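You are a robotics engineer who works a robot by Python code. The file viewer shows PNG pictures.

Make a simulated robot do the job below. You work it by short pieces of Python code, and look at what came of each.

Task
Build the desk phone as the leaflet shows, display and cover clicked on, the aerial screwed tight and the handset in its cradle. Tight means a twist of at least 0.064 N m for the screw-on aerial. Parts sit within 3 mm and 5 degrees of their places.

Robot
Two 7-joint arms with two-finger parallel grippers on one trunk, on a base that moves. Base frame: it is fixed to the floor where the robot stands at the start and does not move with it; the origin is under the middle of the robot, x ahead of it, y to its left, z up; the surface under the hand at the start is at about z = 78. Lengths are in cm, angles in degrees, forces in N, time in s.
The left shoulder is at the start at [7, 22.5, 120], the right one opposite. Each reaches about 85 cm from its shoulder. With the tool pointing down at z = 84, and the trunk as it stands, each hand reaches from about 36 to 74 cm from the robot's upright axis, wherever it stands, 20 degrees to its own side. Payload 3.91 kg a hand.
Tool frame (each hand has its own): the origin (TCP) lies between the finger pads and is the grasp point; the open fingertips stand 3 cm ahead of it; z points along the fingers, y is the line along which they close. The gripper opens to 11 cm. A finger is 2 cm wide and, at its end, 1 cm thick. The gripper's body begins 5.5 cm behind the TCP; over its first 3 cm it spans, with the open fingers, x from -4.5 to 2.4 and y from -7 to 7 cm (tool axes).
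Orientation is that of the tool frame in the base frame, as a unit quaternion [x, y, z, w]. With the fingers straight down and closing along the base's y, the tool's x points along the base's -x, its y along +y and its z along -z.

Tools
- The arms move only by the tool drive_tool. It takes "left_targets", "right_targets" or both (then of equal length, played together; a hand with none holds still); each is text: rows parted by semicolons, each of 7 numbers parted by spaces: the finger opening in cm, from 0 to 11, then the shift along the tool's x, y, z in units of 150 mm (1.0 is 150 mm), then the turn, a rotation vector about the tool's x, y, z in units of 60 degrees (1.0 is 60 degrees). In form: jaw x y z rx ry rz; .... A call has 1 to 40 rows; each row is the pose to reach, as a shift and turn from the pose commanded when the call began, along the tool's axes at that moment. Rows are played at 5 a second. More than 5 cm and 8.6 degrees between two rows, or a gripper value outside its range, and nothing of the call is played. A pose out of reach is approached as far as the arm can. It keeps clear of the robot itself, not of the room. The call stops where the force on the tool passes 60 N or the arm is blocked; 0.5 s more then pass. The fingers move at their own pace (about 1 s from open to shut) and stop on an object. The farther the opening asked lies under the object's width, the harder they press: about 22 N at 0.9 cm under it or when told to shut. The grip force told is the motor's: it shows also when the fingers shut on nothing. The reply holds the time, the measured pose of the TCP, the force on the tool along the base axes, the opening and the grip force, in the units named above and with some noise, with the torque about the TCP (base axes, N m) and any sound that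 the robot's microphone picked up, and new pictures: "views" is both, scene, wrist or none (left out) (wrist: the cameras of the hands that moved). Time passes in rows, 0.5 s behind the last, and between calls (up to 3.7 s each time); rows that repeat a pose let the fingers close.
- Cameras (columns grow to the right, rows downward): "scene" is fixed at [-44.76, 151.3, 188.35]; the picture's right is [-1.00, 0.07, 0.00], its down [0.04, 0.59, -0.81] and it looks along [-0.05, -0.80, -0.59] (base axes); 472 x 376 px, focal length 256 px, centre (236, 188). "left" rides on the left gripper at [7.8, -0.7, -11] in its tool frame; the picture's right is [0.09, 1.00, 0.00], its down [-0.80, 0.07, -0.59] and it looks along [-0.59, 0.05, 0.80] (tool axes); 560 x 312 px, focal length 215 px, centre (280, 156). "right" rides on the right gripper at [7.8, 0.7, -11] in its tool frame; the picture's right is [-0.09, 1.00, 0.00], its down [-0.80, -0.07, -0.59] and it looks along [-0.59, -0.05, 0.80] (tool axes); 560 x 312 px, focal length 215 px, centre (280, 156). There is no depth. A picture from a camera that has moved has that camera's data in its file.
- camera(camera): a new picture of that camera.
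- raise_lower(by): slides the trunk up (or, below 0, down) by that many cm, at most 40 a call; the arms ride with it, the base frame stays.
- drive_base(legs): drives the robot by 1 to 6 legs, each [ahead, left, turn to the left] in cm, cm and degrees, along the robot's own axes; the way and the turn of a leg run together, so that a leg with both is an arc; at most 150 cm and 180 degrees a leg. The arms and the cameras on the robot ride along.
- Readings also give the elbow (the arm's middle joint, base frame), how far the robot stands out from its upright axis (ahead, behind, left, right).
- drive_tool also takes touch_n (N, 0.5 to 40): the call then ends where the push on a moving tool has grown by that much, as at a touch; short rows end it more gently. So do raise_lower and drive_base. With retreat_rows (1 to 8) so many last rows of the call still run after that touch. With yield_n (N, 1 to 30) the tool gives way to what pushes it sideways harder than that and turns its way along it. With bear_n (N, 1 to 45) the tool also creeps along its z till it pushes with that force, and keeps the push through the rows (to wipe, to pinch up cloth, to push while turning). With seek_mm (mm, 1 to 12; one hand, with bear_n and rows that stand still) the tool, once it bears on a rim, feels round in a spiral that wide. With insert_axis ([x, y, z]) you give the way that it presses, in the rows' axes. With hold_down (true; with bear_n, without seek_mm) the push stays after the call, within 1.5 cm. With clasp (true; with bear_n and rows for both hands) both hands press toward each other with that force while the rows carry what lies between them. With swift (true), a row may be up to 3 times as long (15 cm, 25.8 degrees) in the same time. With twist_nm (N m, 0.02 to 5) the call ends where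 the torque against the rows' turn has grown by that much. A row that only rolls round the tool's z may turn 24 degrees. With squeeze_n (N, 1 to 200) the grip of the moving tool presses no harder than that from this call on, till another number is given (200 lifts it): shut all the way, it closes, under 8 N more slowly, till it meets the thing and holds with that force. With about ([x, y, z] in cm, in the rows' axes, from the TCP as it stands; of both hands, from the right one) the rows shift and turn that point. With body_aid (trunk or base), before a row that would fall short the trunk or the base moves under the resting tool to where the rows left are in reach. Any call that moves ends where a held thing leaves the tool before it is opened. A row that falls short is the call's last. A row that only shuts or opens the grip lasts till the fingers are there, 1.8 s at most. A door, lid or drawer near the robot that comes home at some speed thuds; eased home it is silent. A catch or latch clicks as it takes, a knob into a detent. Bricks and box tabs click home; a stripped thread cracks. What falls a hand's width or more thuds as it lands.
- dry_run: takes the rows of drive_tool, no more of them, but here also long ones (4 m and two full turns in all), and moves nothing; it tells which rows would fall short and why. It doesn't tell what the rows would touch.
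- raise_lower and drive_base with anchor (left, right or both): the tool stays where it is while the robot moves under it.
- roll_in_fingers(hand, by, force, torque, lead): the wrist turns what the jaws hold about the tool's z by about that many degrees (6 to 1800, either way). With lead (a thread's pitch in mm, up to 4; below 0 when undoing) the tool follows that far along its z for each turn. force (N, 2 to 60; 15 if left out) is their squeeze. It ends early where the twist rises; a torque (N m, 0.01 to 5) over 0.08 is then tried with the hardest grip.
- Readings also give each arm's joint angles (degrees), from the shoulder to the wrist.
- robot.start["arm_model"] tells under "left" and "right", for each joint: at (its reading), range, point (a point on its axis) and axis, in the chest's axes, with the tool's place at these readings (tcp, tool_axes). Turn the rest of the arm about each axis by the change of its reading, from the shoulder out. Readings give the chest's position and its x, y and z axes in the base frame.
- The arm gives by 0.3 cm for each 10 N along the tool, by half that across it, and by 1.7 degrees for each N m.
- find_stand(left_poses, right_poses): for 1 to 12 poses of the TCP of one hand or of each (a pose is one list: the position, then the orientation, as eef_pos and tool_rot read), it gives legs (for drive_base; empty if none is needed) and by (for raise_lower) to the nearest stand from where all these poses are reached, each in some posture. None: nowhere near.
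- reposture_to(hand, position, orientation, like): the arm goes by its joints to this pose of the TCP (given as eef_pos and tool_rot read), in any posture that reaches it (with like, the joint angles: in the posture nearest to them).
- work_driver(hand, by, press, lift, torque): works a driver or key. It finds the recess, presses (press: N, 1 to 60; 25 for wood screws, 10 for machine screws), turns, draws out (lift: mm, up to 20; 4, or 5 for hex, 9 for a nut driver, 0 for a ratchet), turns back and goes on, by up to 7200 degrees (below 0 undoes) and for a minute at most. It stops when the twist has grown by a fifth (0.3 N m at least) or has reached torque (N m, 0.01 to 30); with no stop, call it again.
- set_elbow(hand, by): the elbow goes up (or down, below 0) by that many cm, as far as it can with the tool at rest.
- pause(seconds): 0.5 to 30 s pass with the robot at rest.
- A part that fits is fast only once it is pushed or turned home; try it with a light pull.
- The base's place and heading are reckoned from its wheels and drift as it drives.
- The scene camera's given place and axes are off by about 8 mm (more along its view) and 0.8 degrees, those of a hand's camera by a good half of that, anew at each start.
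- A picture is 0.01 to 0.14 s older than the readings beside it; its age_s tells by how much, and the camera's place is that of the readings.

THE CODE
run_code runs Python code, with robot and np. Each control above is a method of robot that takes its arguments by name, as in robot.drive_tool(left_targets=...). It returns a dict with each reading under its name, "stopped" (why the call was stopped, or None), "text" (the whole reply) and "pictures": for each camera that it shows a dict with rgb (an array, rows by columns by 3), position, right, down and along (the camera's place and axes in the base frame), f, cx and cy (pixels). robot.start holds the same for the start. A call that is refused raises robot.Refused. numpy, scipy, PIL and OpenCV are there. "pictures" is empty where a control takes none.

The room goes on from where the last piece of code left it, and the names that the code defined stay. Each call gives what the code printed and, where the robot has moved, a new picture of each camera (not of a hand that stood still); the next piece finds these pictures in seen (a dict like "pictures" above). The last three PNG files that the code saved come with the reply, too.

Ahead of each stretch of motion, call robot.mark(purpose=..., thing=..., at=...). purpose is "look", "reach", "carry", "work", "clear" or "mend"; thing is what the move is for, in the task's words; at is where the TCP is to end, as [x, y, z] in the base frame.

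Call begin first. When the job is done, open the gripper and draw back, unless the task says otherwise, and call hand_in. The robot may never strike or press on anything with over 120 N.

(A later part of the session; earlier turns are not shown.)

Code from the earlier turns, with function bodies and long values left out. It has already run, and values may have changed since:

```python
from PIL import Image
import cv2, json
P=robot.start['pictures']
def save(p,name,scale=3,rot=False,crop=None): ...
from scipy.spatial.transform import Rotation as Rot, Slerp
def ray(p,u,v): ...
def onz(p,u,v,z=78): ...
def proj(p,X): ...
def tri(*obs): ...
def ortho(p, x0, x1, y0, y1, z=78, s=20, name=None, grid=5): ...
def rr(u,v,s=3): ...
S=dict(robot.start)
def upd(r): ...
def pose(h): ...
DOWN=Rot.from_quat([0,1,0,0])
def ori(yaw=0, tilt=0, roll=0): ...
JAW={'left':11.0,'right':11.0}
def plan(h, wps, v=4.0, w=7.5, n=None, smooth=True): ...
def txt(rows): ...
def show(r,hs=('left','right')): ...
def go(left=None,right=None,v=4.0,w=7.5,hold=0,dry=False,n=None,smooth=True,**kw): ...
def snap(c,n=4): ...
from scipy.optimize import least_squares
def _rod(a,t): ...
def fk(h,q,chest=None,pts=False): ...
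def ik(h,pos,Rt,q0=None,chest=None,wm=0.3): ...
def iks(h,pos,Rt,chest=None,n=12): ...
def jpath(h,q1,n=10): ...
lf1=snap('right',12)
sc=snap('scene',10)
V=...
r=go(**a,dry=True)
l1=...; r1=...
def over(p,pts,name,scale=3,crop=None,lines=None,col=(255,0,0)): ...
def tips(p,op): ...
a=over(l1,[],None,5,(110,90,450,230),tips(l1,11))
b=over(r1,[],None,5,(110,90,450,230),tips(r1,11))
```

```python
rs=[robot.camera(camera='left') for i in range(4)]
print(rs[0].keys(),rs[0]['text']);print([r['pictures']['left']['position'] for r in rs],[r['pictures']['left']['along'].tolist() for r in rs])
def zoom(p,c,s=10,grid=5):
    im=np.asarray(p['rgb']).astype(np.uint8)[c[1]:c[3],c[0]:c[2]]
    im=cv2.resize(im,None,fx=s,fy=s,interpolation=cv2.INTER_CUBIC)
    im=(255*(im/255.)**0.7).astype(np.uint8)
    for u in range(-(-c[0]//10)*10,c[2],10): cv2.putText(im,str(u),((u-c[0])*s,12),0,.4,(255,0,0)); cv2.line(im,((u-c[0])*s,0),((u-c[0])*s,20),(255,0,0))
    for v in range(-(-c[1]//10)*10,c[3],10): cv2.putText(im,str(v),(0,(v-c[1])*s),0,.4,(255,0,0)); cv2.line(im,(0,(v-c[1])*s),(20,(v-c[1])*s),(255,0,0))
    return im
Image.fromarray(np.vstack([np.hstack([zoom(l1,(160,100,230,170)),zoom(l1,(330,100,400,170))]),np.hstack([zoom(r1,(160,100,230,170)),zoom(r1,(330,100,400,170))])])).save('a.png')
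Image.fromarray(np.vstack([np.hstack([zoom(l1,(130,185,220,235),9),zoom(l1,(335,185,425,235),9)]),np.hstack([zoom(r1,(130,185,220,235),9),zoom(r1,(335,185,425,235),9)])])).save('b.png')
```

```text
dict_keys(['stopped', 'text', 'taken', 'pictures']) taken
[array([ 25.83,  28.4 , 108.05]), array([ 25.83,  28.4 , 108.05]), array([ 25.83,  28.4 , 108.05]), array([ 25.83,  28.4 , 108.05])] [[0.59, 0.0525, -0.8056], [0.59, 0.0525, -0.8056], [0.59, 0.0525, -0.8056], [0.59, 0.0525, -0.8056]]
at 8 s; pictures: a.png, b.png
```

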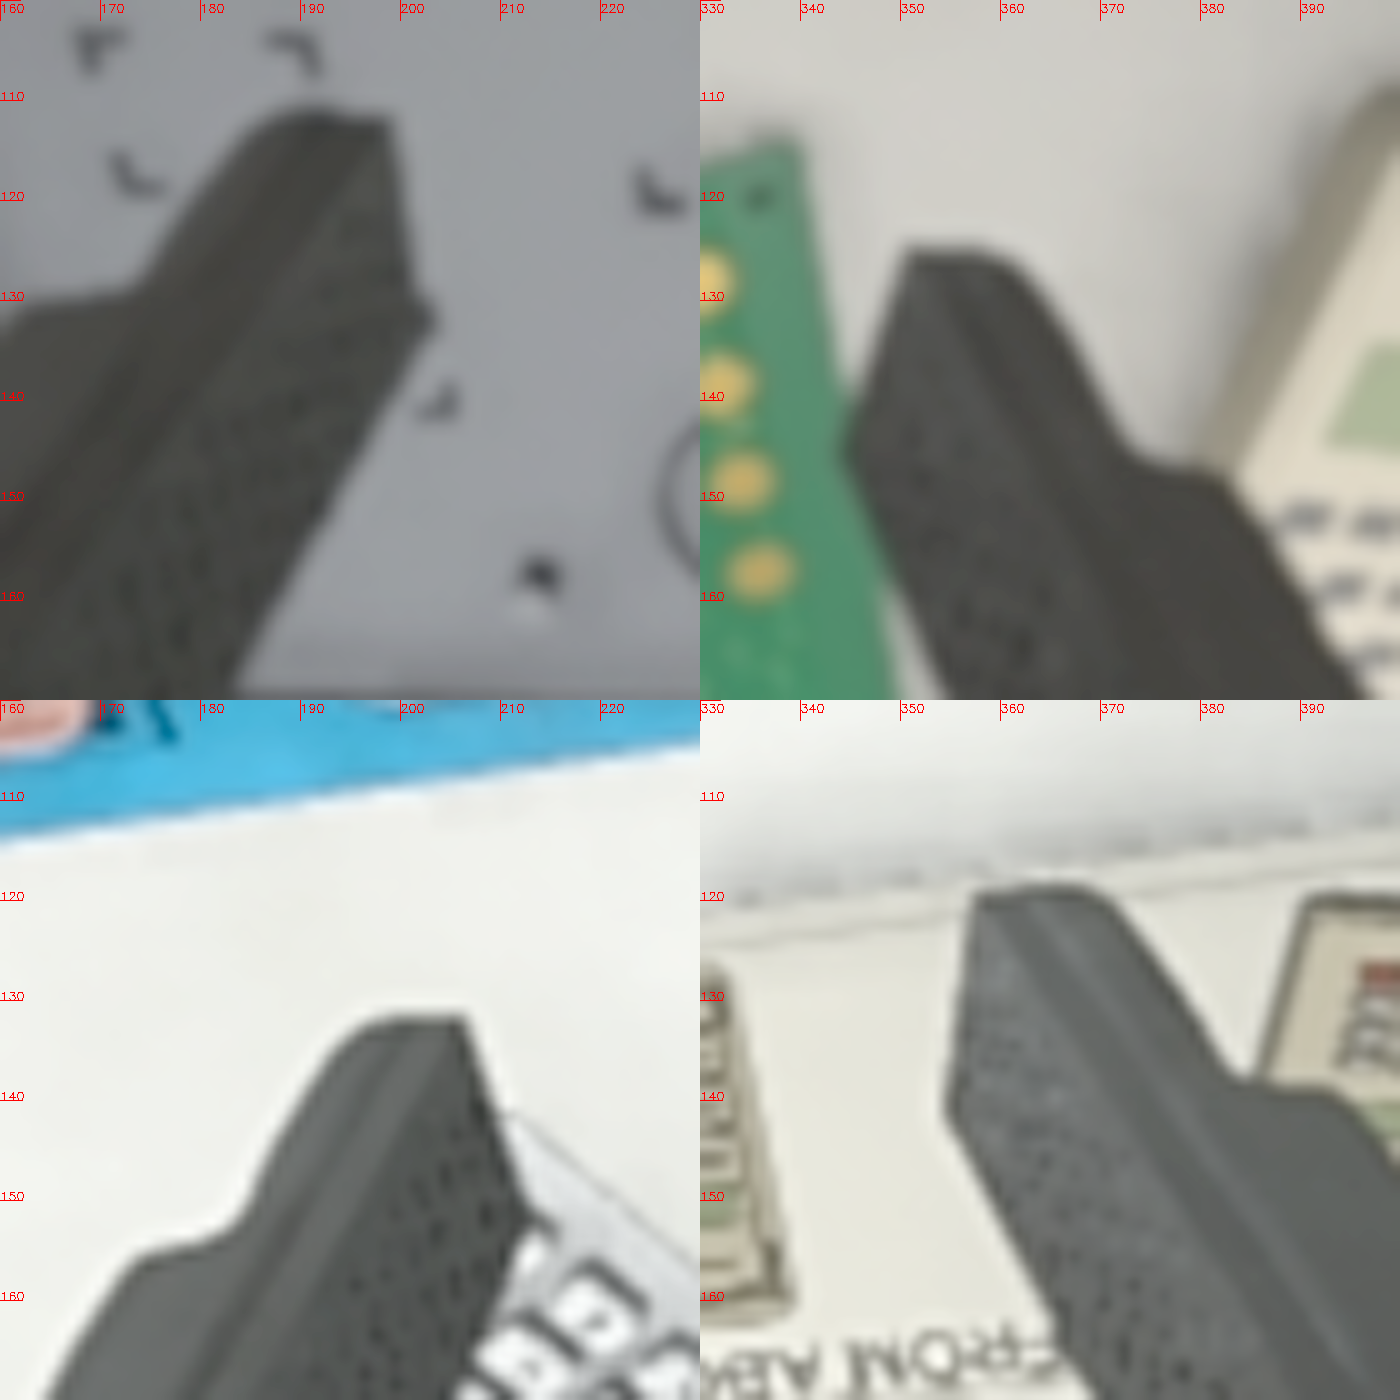

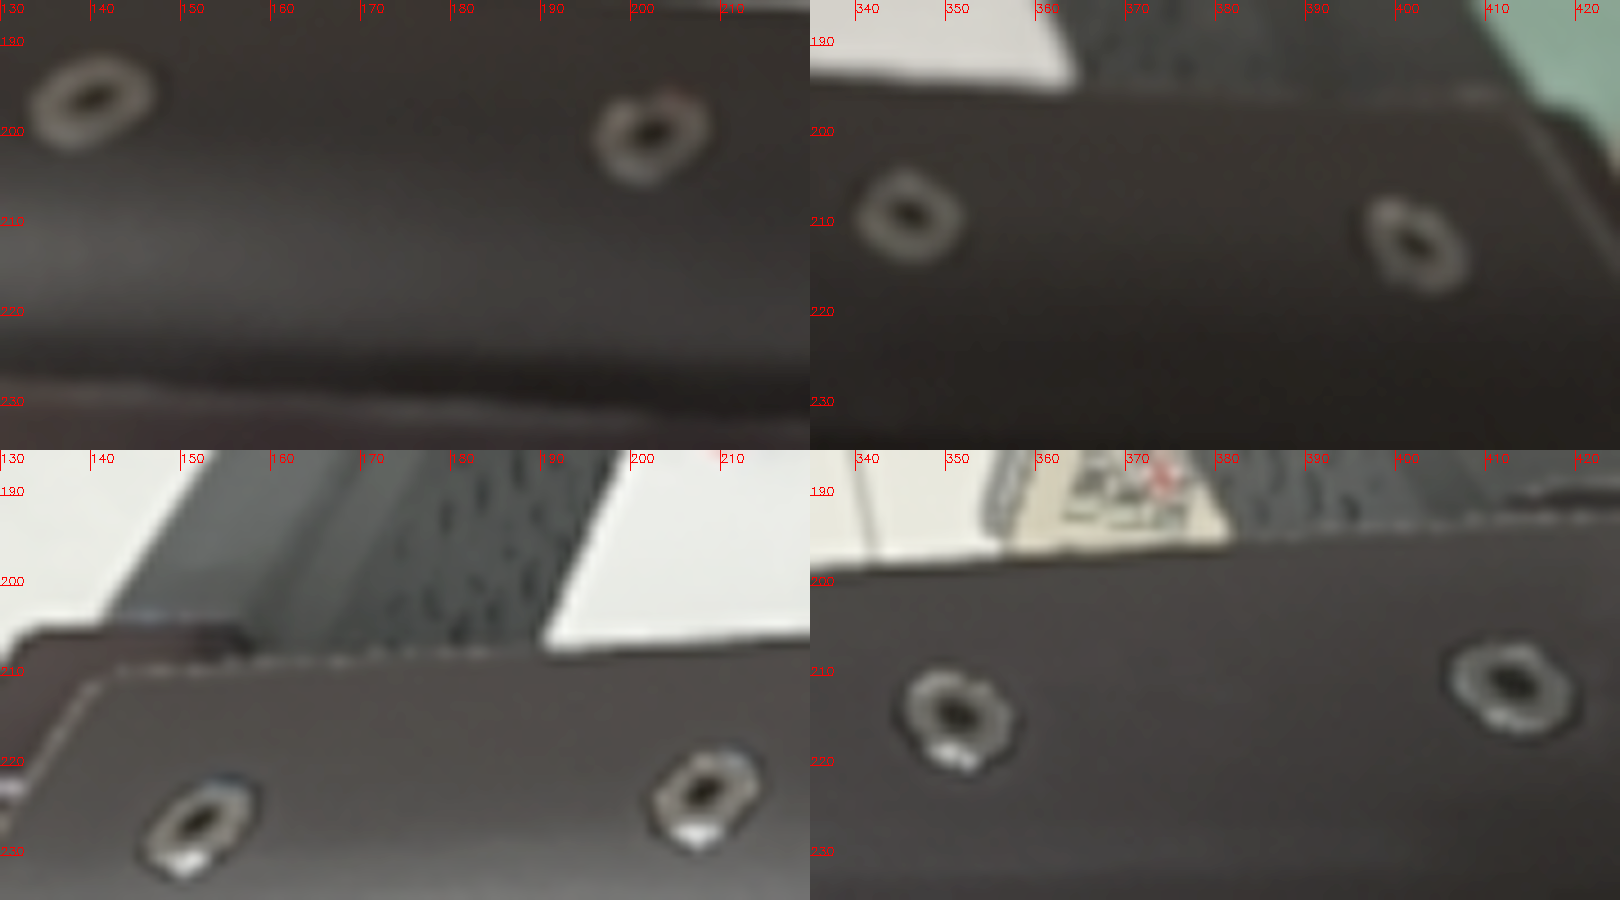

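```python
import scipy.sparse as sps
def camR(p):
    M=np.array([p['right'],p['down'],p['along']],float).T; u,_,vt=np.linalg.svd(M); return u@vt
NOM={}
def setnom():
    ps=[];Rs=[];Mi=np.diag([1,-1,1]);Mc=np.diag([-1,1,1])
    for h in V:
        for p in V[h]:
            t,R_=p['tcp']; q=R_.inv().apply(p['position']-t); M=R_.inv().as_matrix()@camR(p)
            if h=='right': q=Mi@q; M=Mi@M@Mc
            ps.append(q);Rs.append(M)
    q=np.median(ps,0);M=Rot.from_matrix(np.array(Rs)).mean().as_matrix()
    q=np.clip(q,[7.75,-.75,-11.05],[7.85,-.65,-10.95])
    NOM['left']=(q,M);NOM['right']=(Mi@q,Mi@M@Mc)
setnom();print(NOM['left'])
for h in V:
    for p in V[h]: p['h']=h
CAL={'left':np.zeros(6),'right':np.zeros(6)}
def cor(p,cal=None,dp=None):
    h=p['h'];c=(cal or CAL)[h];q,M=NOM[h]
    Rt=camR(p)@M.T; t=p['position']-Rt@q
    dp=p.get('dp') if dp is None else dp
    if dp is not None: t=t+dp[:3]; Rt=Rot.from_rotvec(np.radians(dp[3:])).as_matrix()@Rt
    Rc=Rt@Rot.from_rotvec(np.radians(c[3:])).as_matrix()@M
    return dict(rgb=p['rgb'],position=t+Rt@(q+c[:3]),right=Rc[:,0],down=Rc[:,1],along=Rc[:,2],f=p['f'],cx=p['cx'],cy=p['cy'],tcp=(t,Rot.from_matrix(Rt)),op=p.get('op',11))
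def toolcam(h,cal=None,rgb=None):
    c=(cal or CAL)[h];q,M=NOM[h];Rc=Rot.from_rotvec(np.radians(c[3:])).as_matrix()@M
    return dict(rgb=rgb,position=q+c[:3],right=Rc[:,0],down=Rc[:,1],along=Rc[:,2],f=214.8,cx=280,cy=156)
def gmask(p):
    tc=toolcam(p['h']);m=np.full((312,560),255,np.uint8);op=p.get('op',11)
    def box(x,y,z): cv2.fillConvexPoly(m,cv2.convexHull(proj(tc,np.array([[a,b,c] for a in x for b in y for c in z])).astype(np.int32)),0)
    for s in(1,-1):
        box((-1.5,1.5),(s*(op/2-.5),s*(op/2+1.6)),(-5.5,3.4));box((-1.5,1.8),(s*(op/2-.5),s*(op/2+2.3)),(-5.5,.6))
    box((-2,2.4),(-8,8),(-5,-9));m[235:,60:500]=0;m[:3]=0;m[:,:3]=0;m[:,-3:]=0;m[-3:]=0
    if 'held' in p: box(*p['held'])
    return m
def rect(p,pl,s,rgb=None):
    o,e1,e2,W,H=pl
    A,B=np.meshgrid(np.arange(int(W*s))/s,np.arange(int(H*s))/s)
    X=o+A[...,None]*e1+B[...,None]*e2
    uv=proj(p,X).astype(np.float32)-.5; uv[((X-p['position'])@p['along'])<1]=-10
    return cv2.remap(p['rgb'] if rgb is None else rgb,uv[...,0],uv[...,1],cv2.INTER_CUBIC if rgb is None else cv2.INTER_NEAREST)
def match(pa,pb,pl,s=10,hw=9,sr=14,thr=.9):
    ca,cb=cor(pa),cor(pb)
    g=lambda im:cv2.GaussianBlur(cv2.cvtColor(im,cv2.COLOR_RGB2GRAY).astype(np.float32),(0,0),1.0)
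    A,B=g(rect(ca,pl,s)),g(rect(cb,pl,s))
    k=np.ones((2*hw+5,2*hw+5),np.uint8)
    m=cv2.erode(rect(ca,pl,s,gmask(pa)),k)&cv2.erode(rect(cb,pl,s,gmask(pb)),k);e=hw+sr+1
    m[:e]=0;m[-e:]=0;m[:,:e]=0;m[:,-e:]=0
    F=cv2.goodFeaturesToTrack(A,60,.02,hw*1.3,mask=m,blockSize=9);out=[]
    for x,y in ([] if F is None else F[:,0].astype(int)):
        T=A[y-hw:y+hw+1,x-hw:x+hw+1]
        if T.std()<5: continue
        c=cv2.matchTemplate(B[y-e+1:y+e,x-e+1:x+e],T,cv2.TM_CCOEFF_NORMED);j,i=np.unravel_index(c.argmax(),c.shape)
        if c.max()<thr or min(i,j)==0 or max(i,j)==2*sr: continue
        yy,xx=np.mgrid[-1:2,-1:2];co=np.linalg.lstsq(np.stack([xx**2,yy**2,xx*yy,xx,yy,xx*0+1],-1).reshape(9,6),c[j-1:j+2,i-1:i+2].ravel(),rcond=None)[0]
        Hs=np.array([[2*co[0],co[2]],[co[2],2*co[1]]])
        if np.linalg.eigvalsh(Hs).max()>-.008: continue
        d=-np.linalg.solve(Hs,co[3:5])
        if np.abs(d).max()>1.2: continue
        o,e1,e2=pl[:3]
        out.append((pa,proj(ca,o+x/s*e1+y/s*e2),pb,proj(cb,o+(x+i-sr+d[0])/s*e1+(y+j-sr+d[1])/s*e2)))
    return out
TAB=(np.array([66,56,78.3]),np.array([0,-1.,0]),np.array([-1.,0,0]),140,38)
ya=np.radians(3.2);eu=np.array([np.cos(ya)*.5,np.sin(ya)*.5,.866]);er=np.array([np.sin(ya),-np.cos(ya),0])
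LEAF=(np.array([63.7,9,78.3])+eu*30,er,-eu,43,30)
allv=V['left']+V['right'];MT=[]
for i,a in enumerate(allv):
    for j,b in enumerate(allv):
        if j>i:
            m1,m2=match(a,b,TAB),match(a,b,LEAF);MT+=m1+m2;print(i,j,len(m1),len(m2))
GF={'left':[(11,-1,1,199.2,112.2),(11,1,1,350.3,125.0),(11,1,-1,344.1,145.6),(11,-1,-1,202.3,134.6)],'right':[(11,-1,1,206.5,131.9),(11,-1,-1,212.9,152.5),(11,1,1,357.3,119.8),(11,1,-1,354.3,142)]}
SC={'left':[(140.3,196.4),(202.4,200.2),(346.0,209.2),(402.3,212.6)],'right':[(152.0,226.8),(208.4,223.3),(351.5,214.9),(413.0,211.3)]}
def ba(sp=.04,sa=.06,verbose=True):
    vs=V['left']+V['right'];ix={id(p):i for i,p in enumerate(vs)}
    ia=np.array([ix[id(m[0])] for m in MT]);ib=np.array([ix[id(m[2])] for m in MT])
    da=np.array([[(m[1][0]-280)/214.8,(m[1][1]-156)/214.8,1] for m in MT]);db=np.array([[(m[3][0]-280)/214.8,(m[3][1]-156)/214.8,1] for m in MT])
    def f(x,full=False):
        cal={'left':x[:6],'right':x[6:12]};w,zt,sx,sz,y1,y2,dop=x[12:19];dps=x[19:].reshape(-1,6)
        cs=[cor(p,cal,dps[i]) for i,p in enumerate(vs)];O=np.array([c['position'] for c in cs]);Rs=np.array([np.array([c['right'],c['down'],c['along']]).T for c in cs])
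        a=np.einsum('nij,nj->ni',Rs[ia],da);b=np.einsum('nij,nj->ni',Rs[ib],db);t=O[ib]-O[ia]
        la=np.einsum('nji,nj->ni',Rs[ia],np.cross(b,t));lb=np.einsum('nji,nj->ni',Rs[ib],np.cross(t,a))
        e=np.sum(t*np.cross(a,b),1)/np.sqrt((la[:,:2]**2).sum(1)+(lb[:,:2]**2).sum(1))*214.8
        g=[]
        for h in cal:
            tc=toolcam(h,cal)
            for op,s,xs,u,v in GF[h]: g+=list((proj(tc,[xs*w,s*(op/2+dop),zt])-[u,v])/.4)
            for y,uv in zip((-y2,-y1,y1,y2),SC[h]): g+=list((proj(tc,[sx,y,sz])-uv)/.25)
        if full: return e,np.array(g)
        e=e/.25;e=np.sign(e)*np.sqrt(2*np.log1p(e*e/2))
        return np.r_[e,g,x[:12]/np.tile([.45]*3+[.45]*3,2),(w-1)/.1,(zt-3)/.05,dop/.05,(dps/([sp]*3+[sa]*3)).ravel()]
    x0=np.r_[CAL['left'],CAL['right'],1,3,2.4,-6,2.5,4.5,0,np.concatenate([p.get('dp',np.zeros(6)) for p in vs])]
    s=least_squares(f,x0,max_nfev=60);x=s.x
    CAL['left']=x[:6];CAL['right']=x[6:12]
    for i,p in enumerate(vs): p['dp']=x[19+6*i:25+6*i]
    e,g=f(x,True);sd=np.sqrt(np.diag(np.linalg.inv(s.jac.T@s.jac)))
    print('CAL',CAL,'\nsd',sd[:12],'\ngeo',x[12:19],'\nmed e',np.median(np.abs(e)),len(e),'g rms',g.std())
    if verbose: print(x[19:].reshape(-1,6),g)
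ba()
```

```text
(array([  7.75,  -0.75, -11.05]), array([[ 0.09, -0.8 , -0.59],
       [ 1.  ,  0.07,  0.05],
       [-0.  , -0.6 ,  0.8 ]]))
0 1 5 0
0 2 8 0
0 3 0 11
0 4 2 12
1 2 4 0
1 3 0 0
1 4 0 0
2 3 0 0
2 4 24 0
3 4 0 4
CAL {'left': array([ 0.44,  0.36, -0.26,  0.06, -0.26, -0.25]), 'right': array([ 0.85, -0.15,  0.03, -0.21, -0.2 ,  0.04])} 
sd [0.05 0.02 0.09 0.07 0.15 0.07 0.05 0.03 0.09 0.07 0.14 0.07] 
geo [ 0.94  2.97  2.21 -6.2   2.57  4.69  0.07] 
med e 0.07933425618393364 70 g rms 0.41088223261481555
[[-0.02  0.03  0.05  0.01  0.02 -0.01]
 [ 0.02 -0.01 -0.01 -0.   -0.01  0.01]
 [ 0.05  0.03 -0.    0.04 -0.08  0.01]
 [-0.03  0.   -0.03  0.02  0.03 -0.02]
 [-0.02 -0.06 -0.01 -0.09  0.03  0.03]] [ 0.05  0.13  0.61 -0.19 -0.83  0.36  0.37  0.23 -0.31 -0.04  0.23  0.15  0.3  -0.35 -0.4  -0.07 -0.51  0.16  0.73 -0.4   0.    0.17 -0.16 -0.63  0.5  -0.78
 -0.48  0.15 -0.45  0.42  0.56  0.45]
at 8 s; pictures: none, as the robot has not moved
```

```python
for m in MT:
    X,_=tri((cor(m[0]),*m[1]),(cor(m[2]),*m[3]))
    if X[0]<63 and X[1]>-32: print(X,end=' ')
a=ortho(cor(l1),29,56,7,37,s=28,z=78.4,grid=2)
b=ortho(cor(V['right'][0]),29,56,7,37,s=28,z=78.4,grid=2)
Image.fromarray(np.hstack([a,b])).save('a.png')
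ortho(cor(V['left'][0]),43,56,-8,46,s=28,z=78.4,grid=2,name='b.png')
Image.fromarray(zoom(l1,(275,40,330,95),16)).save('c.png')
```

```text
[ 52.38 -11.99  79.58] [47.02 35.15 78.25] [48.74 35.96 78.3 ] [47.82 38.16 78.29] [46.9  40.37 78.27] [ 53.29 -21.92  78.96] [ 60.18 -24.98  78.11] [ 59.88 -29.84  77.85] [59.87 34.31 79.77] [60.5  18.81 79.69] [ 58.07 -27.16  77.93] [51.39 26.33 79.07] [ 60.44 -27.01  77.89] [ 53.27 -21.89  79.01] [ 59.86 -29.8   77.88] [41.44 21.71 78.28] [36.85 21.49 78.26] [41.45 24.85 78.29] [37.25  3.6  78.31] [ 53.25 -21.83  79.05] [ 50.71 -20.63  78.81] [ 50.38 -15.22  79.16] [ 49.02 -20.78  79.17] [ 59.45 -29.79  78.01]
at 8 s; pictures: a.png, b.png, c.png
```

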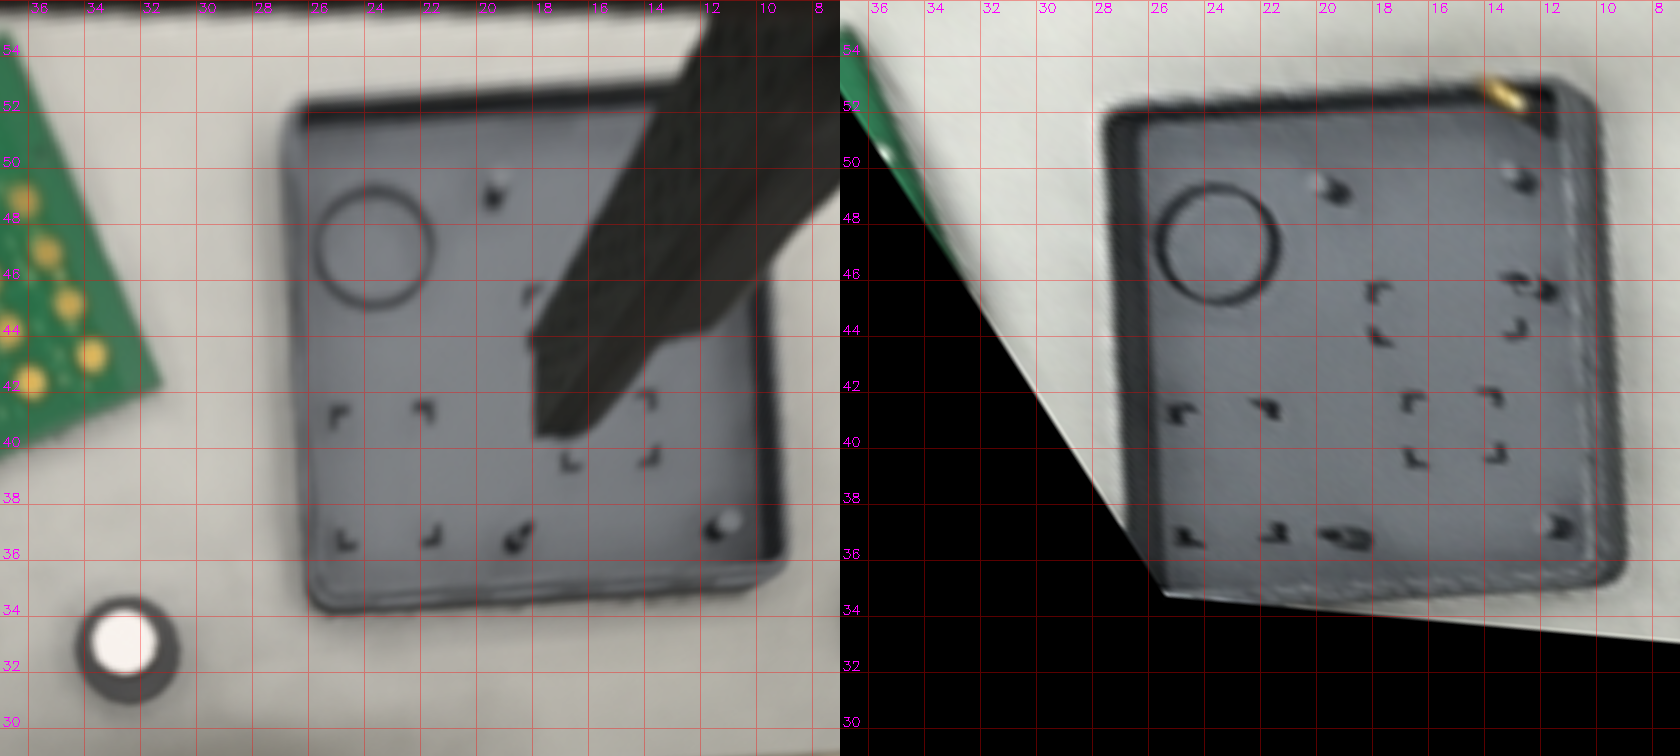

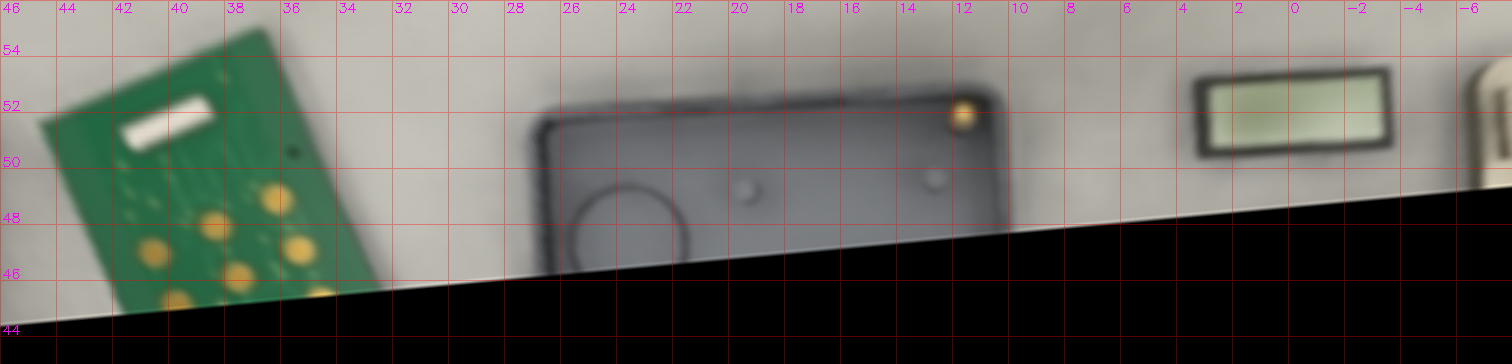

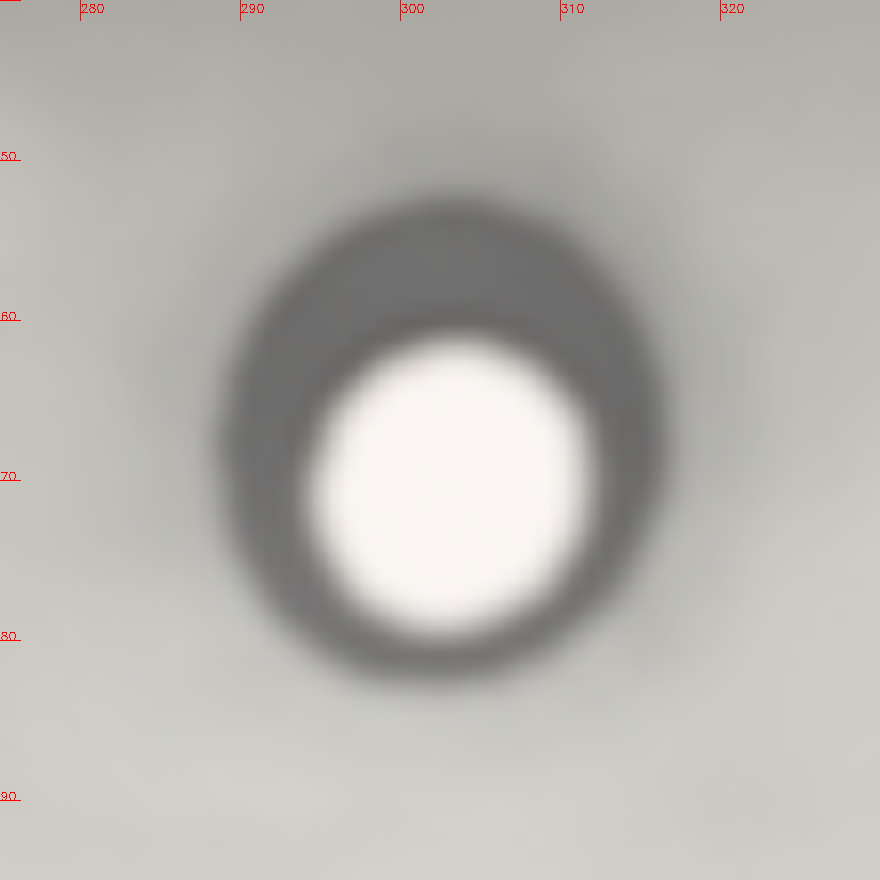

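```python
def look(h,n=6,add=True,held=None):
    p=snap(h,n);p['h']=h;p['op']=S[h+'_opening']
    if held is not None: p['held']=held
    t,R_=cor(p)['tcp'];S[h+'_eef_pos']=list(t);S[h+'_tool_rot']=list(R_.as_quat())
    e=(R_*DOWN.inv()).as_euler('ZYX',degrees=True);print('cam-tcp',t,np.round([e[0],-e[1],e[2]],2))
    if add: V[h].append(p)
    return p
robot.mark(purpose='reach',thing='speaker',at=[32.8,32.45,81.8])
go(left=[((32.8,32.45,85.5),ori(0),4.0)],v=3)
l2=look('left')
save(l2,'a.png',3,True)
a=ortho(cor(l2),28,40,26,39,s=60,z=78.0,grid=1);b=ortho(cor(l1),28,40,26,39,s=60,z=78.0,grid=1)
Image.fromarray(np.hstack([a,b])).save('b.png')
```

```text
t 9.4 stopped: None
  left [32.71, 32.29, 85.49] yaw/tilt/roll [ 0.1 -0.1 -0.1] F [-0.6, -0.5, 0.1] T [0.02, 0.02, -0.01] open 4.0 grip 0.1 q [108.3, 80.8, -127.6, 127.6, -72.4, -9.5, 134.4]
  > left joints allow a turn about the tool's z of: [300.0, -30.0]
cam-tcp [32.88 32.35 85.53] [ 0.07 -0.11 -0.1 ]
at 9 s; pictures: scene, left, a.png, b.png
```

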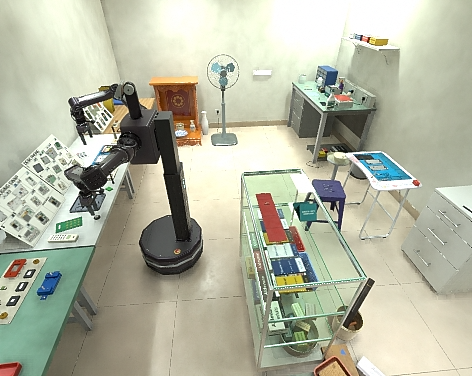

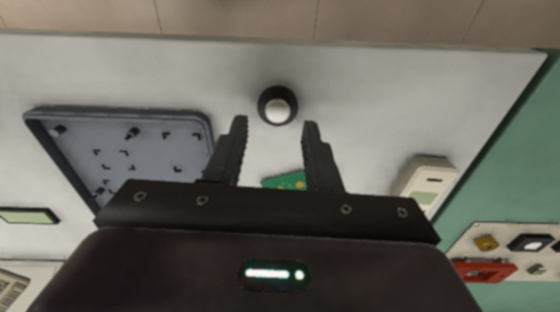

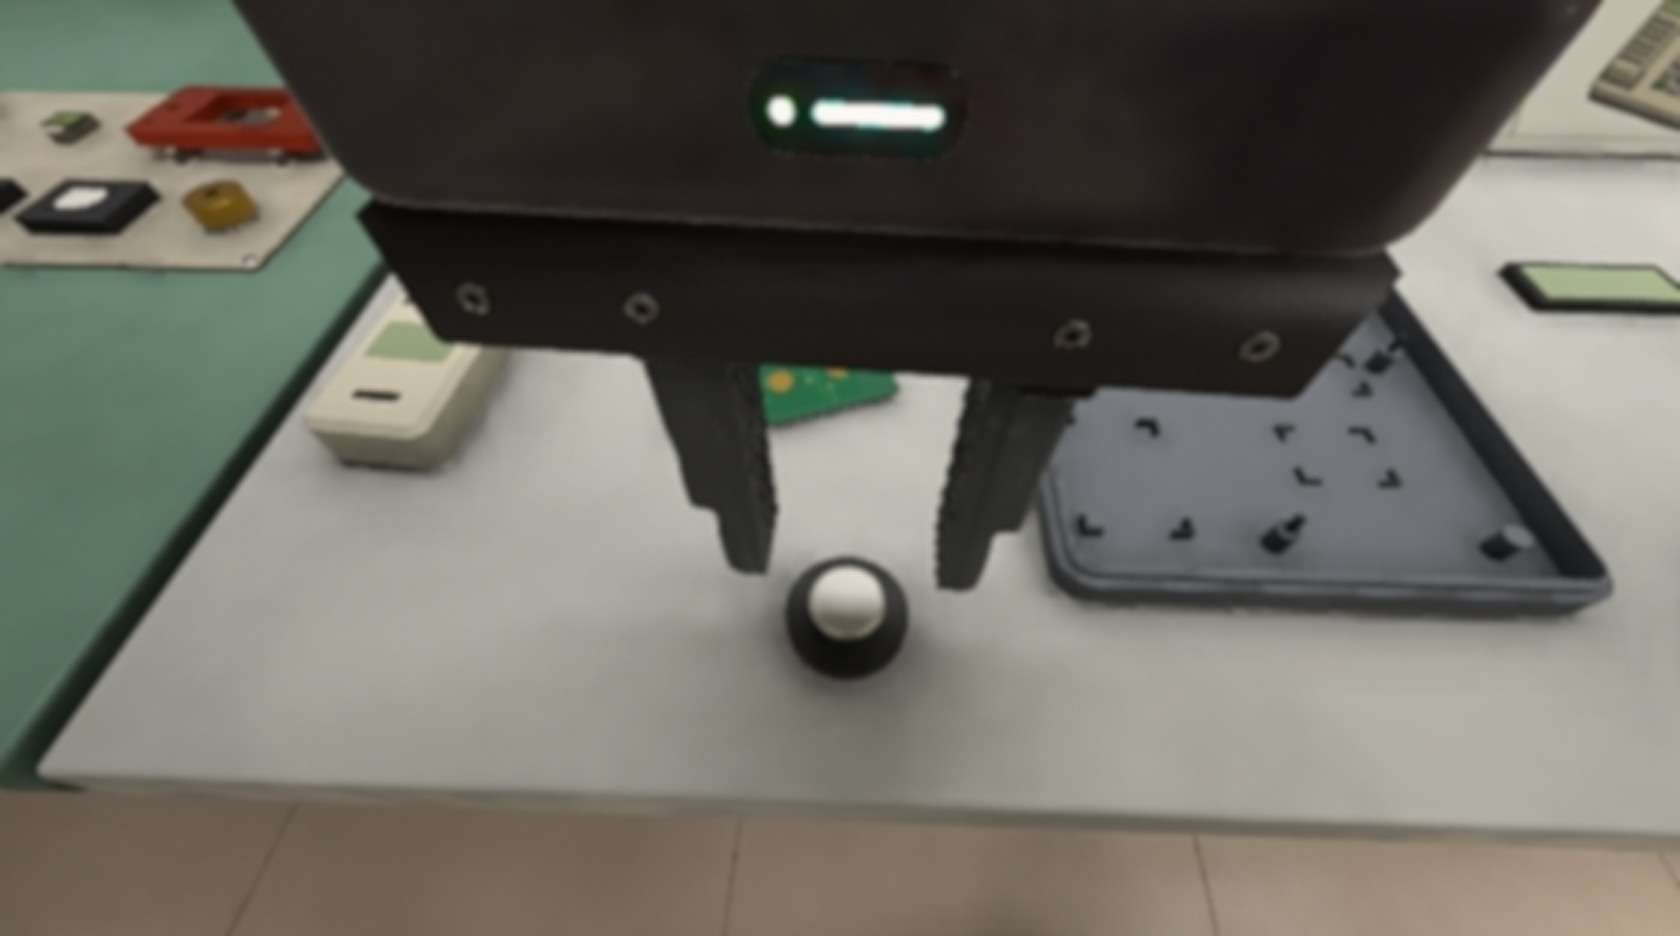

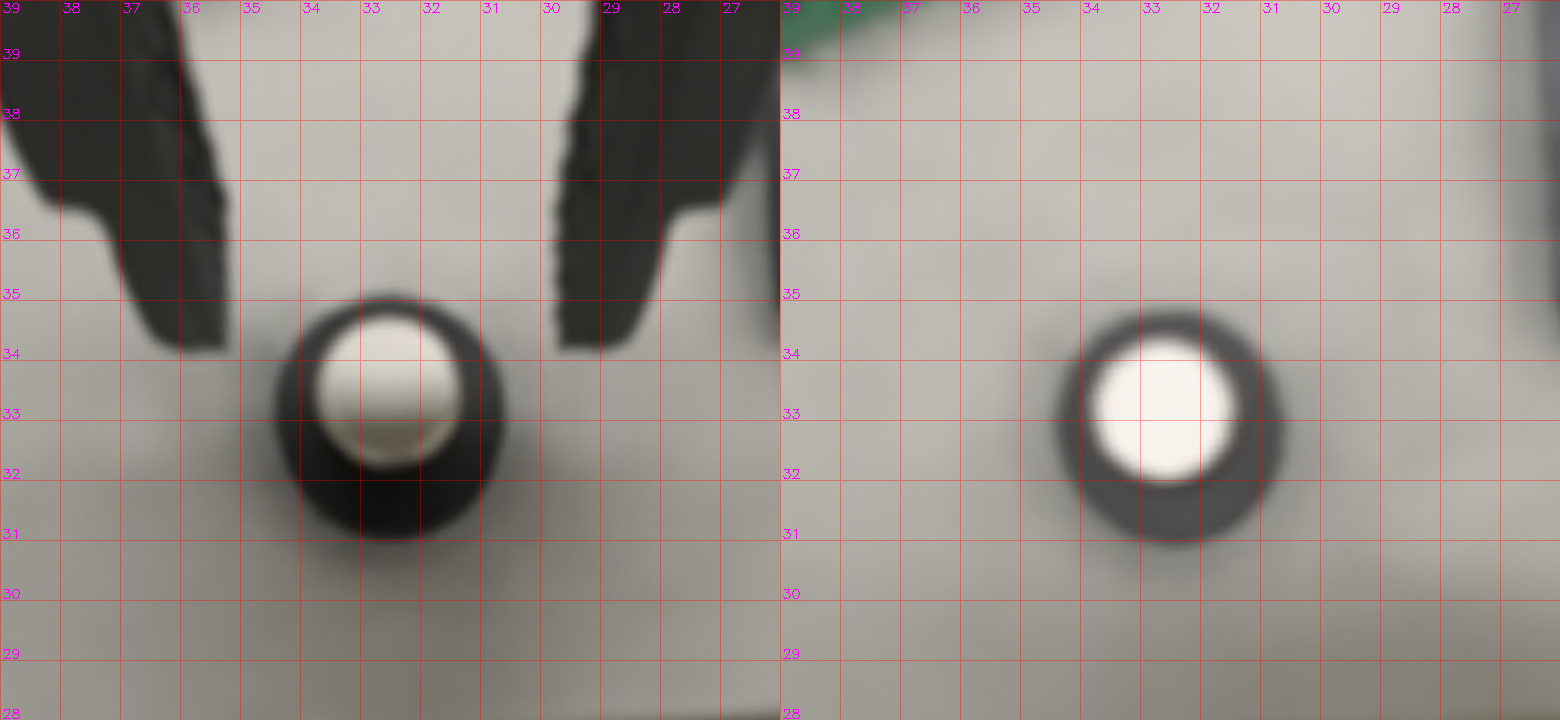

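```python
z=zoom(l2,(230,75,325,150),14);z=(255*(z/255.)**0.6).astype(np.uint8);Image.fromarray(z).save('a.png')
def addm(p,others=None,pl=None,s=14):
    n=0
    for q in others or (V['left']+V['right']):
        if q is not p:
            m=match(p,q,pl or TAB,s=s,hw=11,sr=12);MT.extend(m);n+=len(m)
    print('matches',n)
addm(l2);ba()
```

```text
matches 11
CAL {'left': array([ 0.45,  0.36, -0.23,  0.05, -0.33, -0.23]), 'right': array([ 0.85, -0.15,  0.06, -0.21, -0.25,  0.05])} 
sd [0.05 0.02 0.09 0.06 0.13 0.07 0.05 0.03 0.08 0.07 0.13 0.07] 
geo [ 0.94  2.97  2.22 -6.19  2.57  4.69  0.07] 
med e 0.09112718351588812 81 g rms 0.4167830880507561
[[-0.02  0.04  0.05  0.02  0.01 -0.  ]
 [ 0.04  0.01 -0.01  0.01 -0.01  0.02]
 [-0.02 -0.03  0.   -0.01  0.   -0.03]
 [ 0.05  0.03 -0.01  0.04 -0.07  0.02]
 [-0.03  0.   -0.03  0.02  0.02 -0.02]
 [-0.02 -0.06 -0.01 -0.09  0.03  0.02]] [-0.02  0.14  0.6  -0.3  -0.85  0.24  0.35  0.22 -0.28  0.14  0.23  0.25  0.29 -0.43 -0.41 -0.23 -0.48  0.24  0.79 -0.33  0.05  0.2  -0.12 -0.6   0.48 -0.76
 -0.53  0.15 -0.47  0.4   0.59  0.4 ]
at 9 s; pictures: a.png
```

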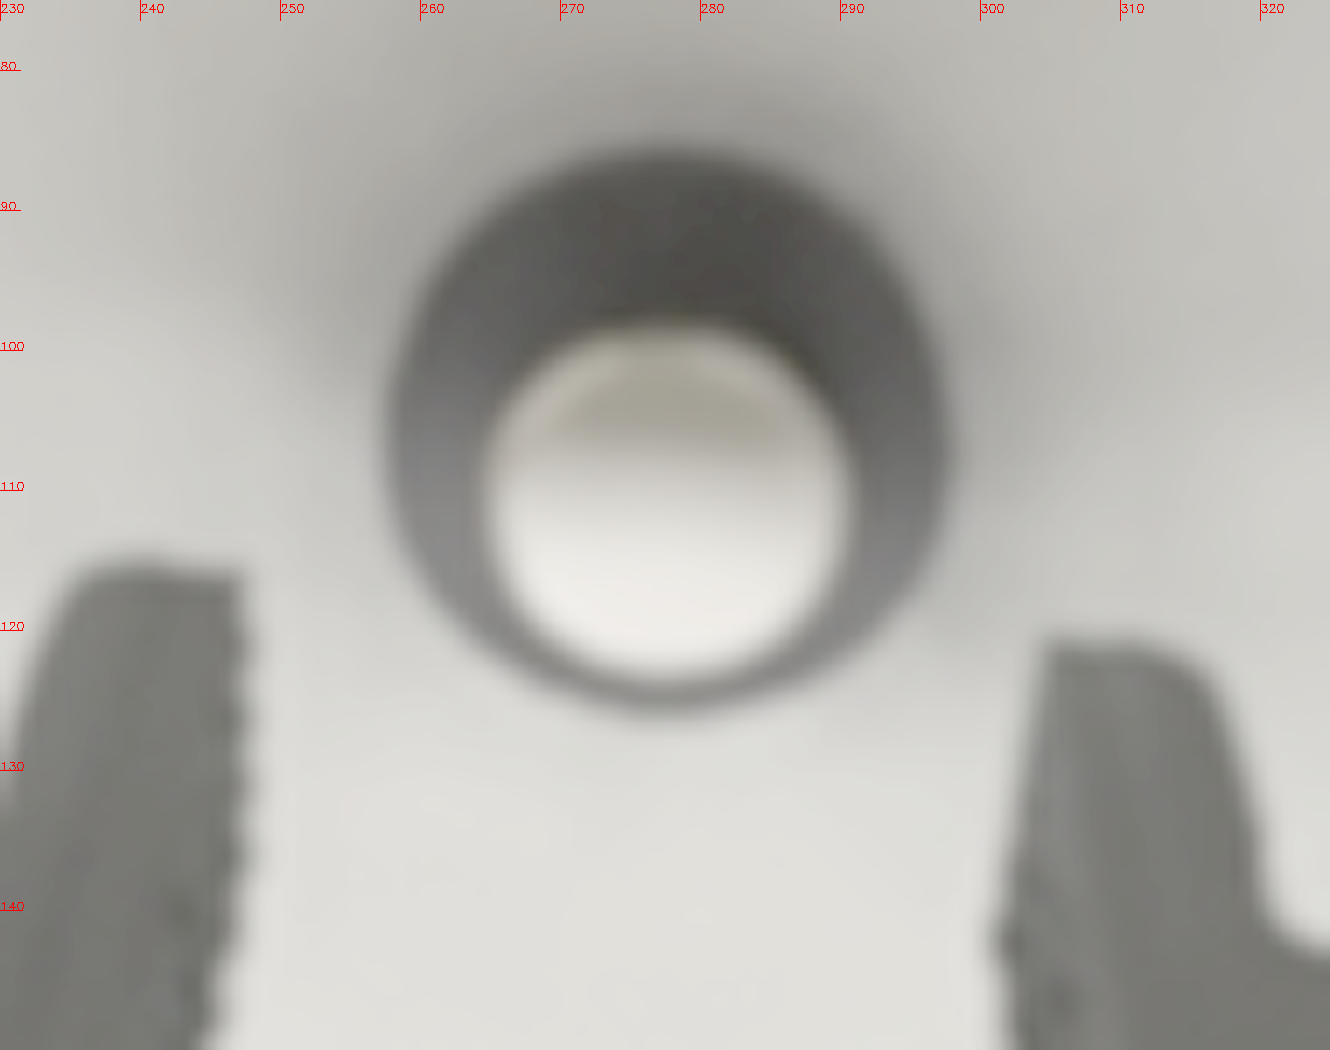

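```python
from scipy.ndimage import map_coordinates, gaussian_filter1d
def samp(c,X,ch=None):
    uv=proj(c,X)-.5; g=c['rgb'].astype(float); g=g.mean(2) if ch is None else g@np.array(ch)
    return map_coordinates(g,[uv[...,1],uv[...,0]],order=3,mode='nearest')
def radial(c,cen,z,r0,r1,sign,angs):
    out=[]
    for a in np.radians(angs):
        rs=np.linspace(r0,r1,81);X=np.stack([cen[0]+rs*np.cos(a),cen[1]+rs*np.sin(a),rs*0+z],1)
        g=np.gradient(gaussian_filter1d(samp(c,X),2))*sign;out.append(X[g.argmax()])
    return np.array(out)
an=np.arange(5,360,10);D=[]
for p,c1,c2 in((l2,(33.05,32.5),(33.5,32.5)),(l1,(32.9,32.5),(33.15,32.6))):
    c=cor(p);D.append((c,radial(c,c1,78,1.6,2.4,1,an),radial(c,c2,78,.9,1.5,-1,an)))
def f(x):
    cx,cy,R_,h1,r_,h2,h3=x;res=[]
    for c,A,B in D:
        o=c['position'];d=np.array([cx,cy])-o[:2];d/=np.linalg.norm(d);far=(np.cos(np.radians(an))*d[0]+np.sin(np.radians(an))*d[1])>0
        for Q,rad,z in((A,R_,np.where(far,h1,0)),(B,r_,np.where(far,h3,h2))):
            X=o+(Q-o)*((78+z-o[2])/(78-o[2]))[:,None];res+=list(np.hypot(X[:,0]-cx,X[:,1]-cy)-rad)
    return res
s=least_squares(f,[32.8,32.5,1.8,.6,1.1,1,1.4],loss='soft_l1',f_scale=.03);print(s.x,np.std(s.fun))
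a=zoom(lf1,(265,135,300,165),16);b=zoom(lf1,(440,12,480,42),16);c=zoom(lf1,(315,150,345,180),16)
Image.fromarray(np.hstack([a,b,c])[::-1,::-1]).save('a.png')
```

```text
[32.83 32.46  1.85  0.62  1.09  1.21  1.45] 0.019445559204986713
at 9 s; pictures: a.png
```

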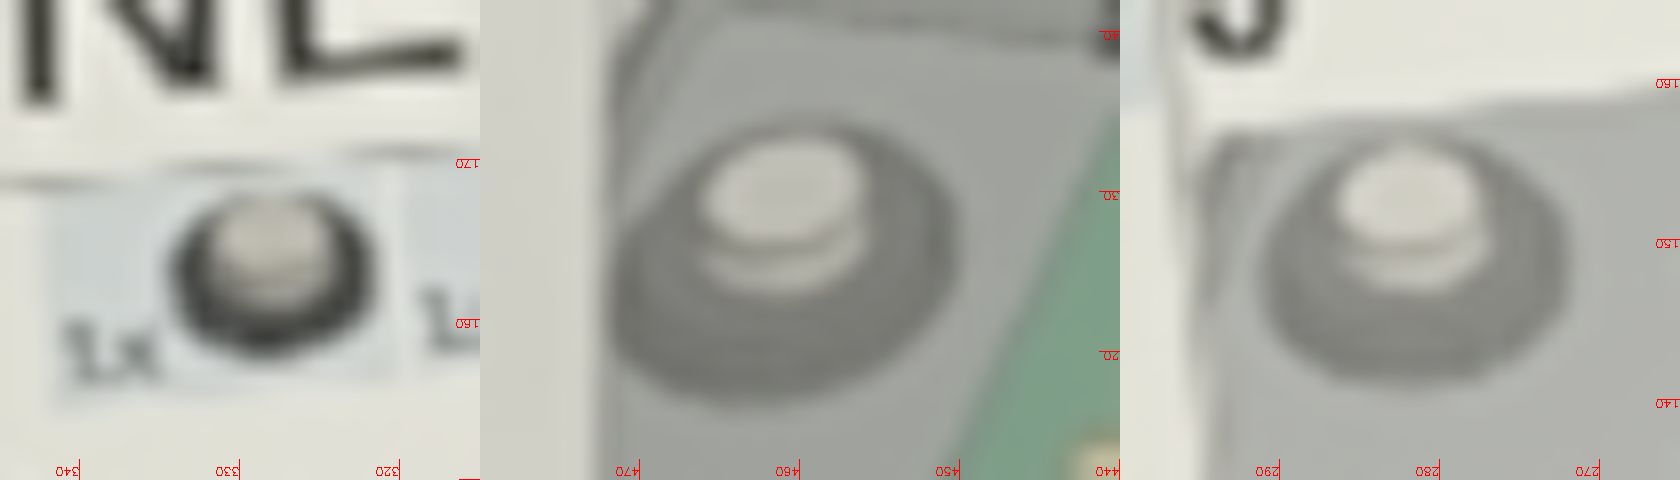

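```python
def grip(h,op,hold=0,**kw):
    r=upd(robot.drive_tool(**{h+'_targets':txt([[op,0,0,0,0,0,0]]*(1+hold))},**kw));JAW[h]=op;show(r,(h,));return r
r=go(left=[((32.83,32.46,81.8),ori(0),3.2)],v=2,touch_n=5)
if not r['stopped']:
    grip('left',0,squeeze_n=14)
p=look('left',add=False);save(p,'a.png',5,True,crop=(150,60,410,200))
```

```text
t 11.4 stopped: None
  left [32.71, 32.48, 81.77] yaw/tilt/roll [-0.1  0.2  0. ] F [-0.9, -0.1, -0.5] T [0.0, -0.01, 0.04] open 3.28 grip 0.0 q [97.8, 79.6, -124.4, 124.1, -66.2, -13.6, 131.2]
  > left joints allow a turn about the tool's z of: [300.0, -40.0]
t 12.4 stopped: None
  left [32.71, 32.43, 81.75] yaw/tilt/roll [ 0.   0.1 -0.1] F [0.4, 0.5, 1.6] T [0.0, 0.0, -0.02] open 2.11 grip 11.9 q [97.7, 79.3, -124.4, 124.0, -66.2, -13.5, 131.3]
  > left_mean force: [0.3, -0.02, 1.79]
  > right_mean force: [0.03, -0.26, 0.11]
  > left joints allow a turn about the tool's z of: [300.0, -40.0]
cam-tcp [32.85 32.5  81.84] [-0.12  0.11 -0.14]
at 12 s; pictures: scene, left, a.png
```

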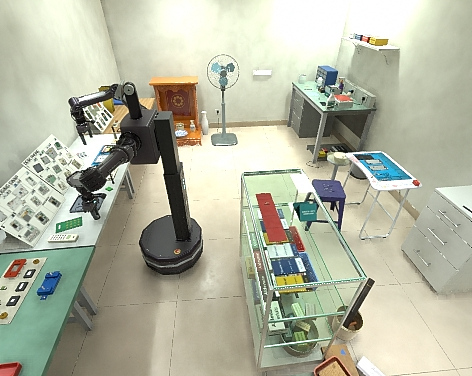

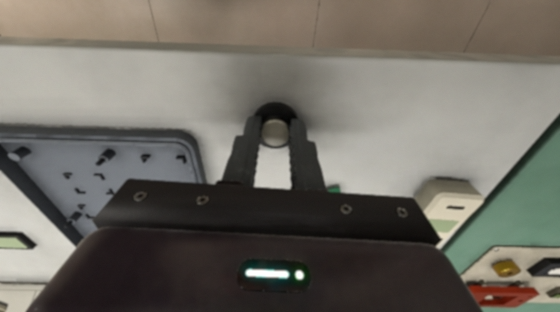

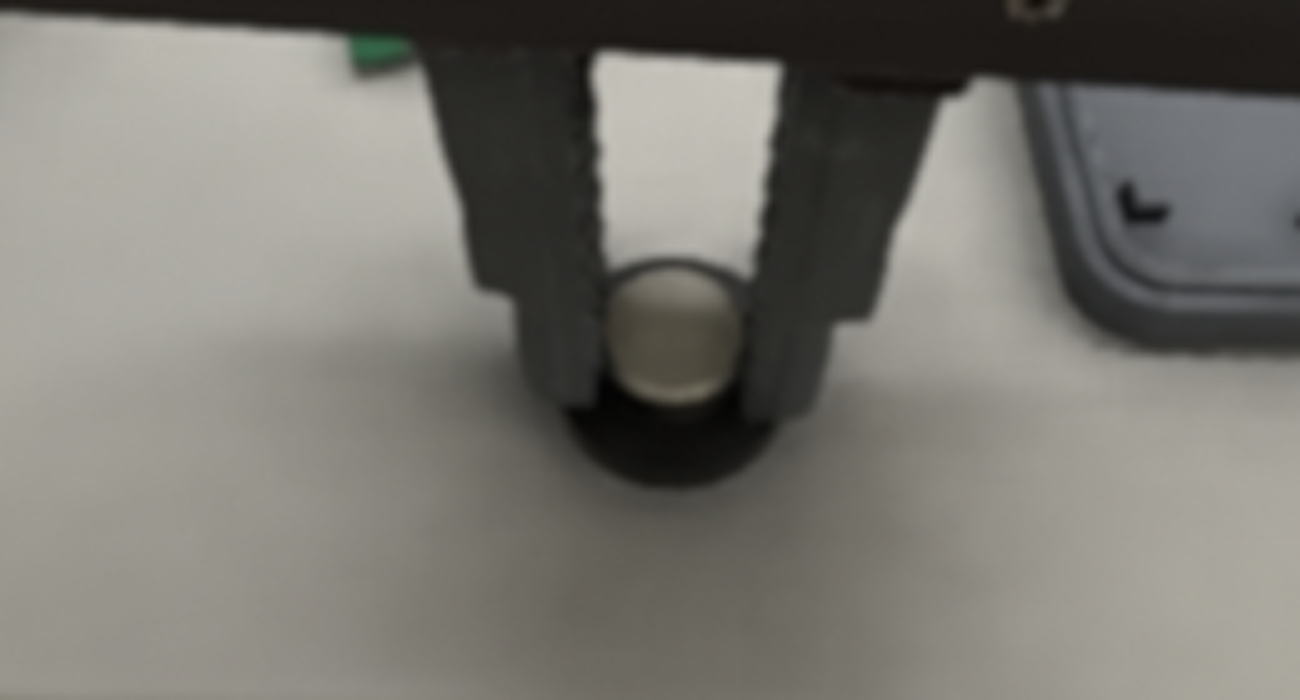

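```python
def sync(h):
    p=dict(robot.camera(camera=h)['pictures'][h]);p['h']=h
    t,R_=cor(p)['tcp'];S[h+'_eef_pos']=list(t);S[h+'_tool_rot']=list(R_.as_quat())
_upd=upd
def upd(r):
    _upd(r);sync('left');sync('right');return r
def show(r,hs=('left','right')):
    print('t',r.get('t'),'stopped:',r.get('stopped'))
    for h in hs:
        t,R_=pose(h);e=(R_*DOWN.inv()).as_euler('ZYX',degrees=True)
        print(' ',h,t,'ytr',np.round([e[0],-e[1],e[2]],1),'F',r.get(h+'_force'),'T',r.get(h+'_ft_torque'),'open',r.get(h+'_opening'),'grip',r.get(h+'_grip_force'),'q',np.round(r.get(h+'_joint angles')))
    for l in r.get('text','').split('\n'):
        if not l.startswith(('t:','left_','right_','trunk travel','robot x','stands out','chest','left joints','right joints')) or ('mean' in l and l.startswith(hs)): print('  >',l)
def circ(c,r,z): return [np.array([c[0]+r*np.cos(a),c[1]+r*np.sin(a),z]) for a in np.linspace(0,2*np.pi,40)]
robot.mark(purpose='carry',thing='speaker',at=[47.25,23.58,82.0])
go(left=[((33.2,32.3,84.6),),((36,30.5,85.6),),((45,25,85.6),),((47.25,23.58,83.6),)],v=3)
l3=look('left',held=((-2.3,2.3),(-2.3,2.3),(2,4)))
save(l3,'a.png',3,True)
ortho(cor(l3),40,55,8,30,s=60,z=78.3,grid=1,name='b.png')
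```

```text
t 14.7 stopped: None
  left [47.11 23.38 83.73] ytr [-0.6  0.3 -0.1] F [0.3, -1.2, 0.1] T [-0.01, 0.0, -0.01] open 2.07 grip 12.3 q [  95.   47. -115.  100.  -68.   -1.  142.]
cam-tcp [47.11 23.38 83.73] [-0.56  0.28 -0.07]
at 15 s; pictures: scene, left, a.png, b.png
```

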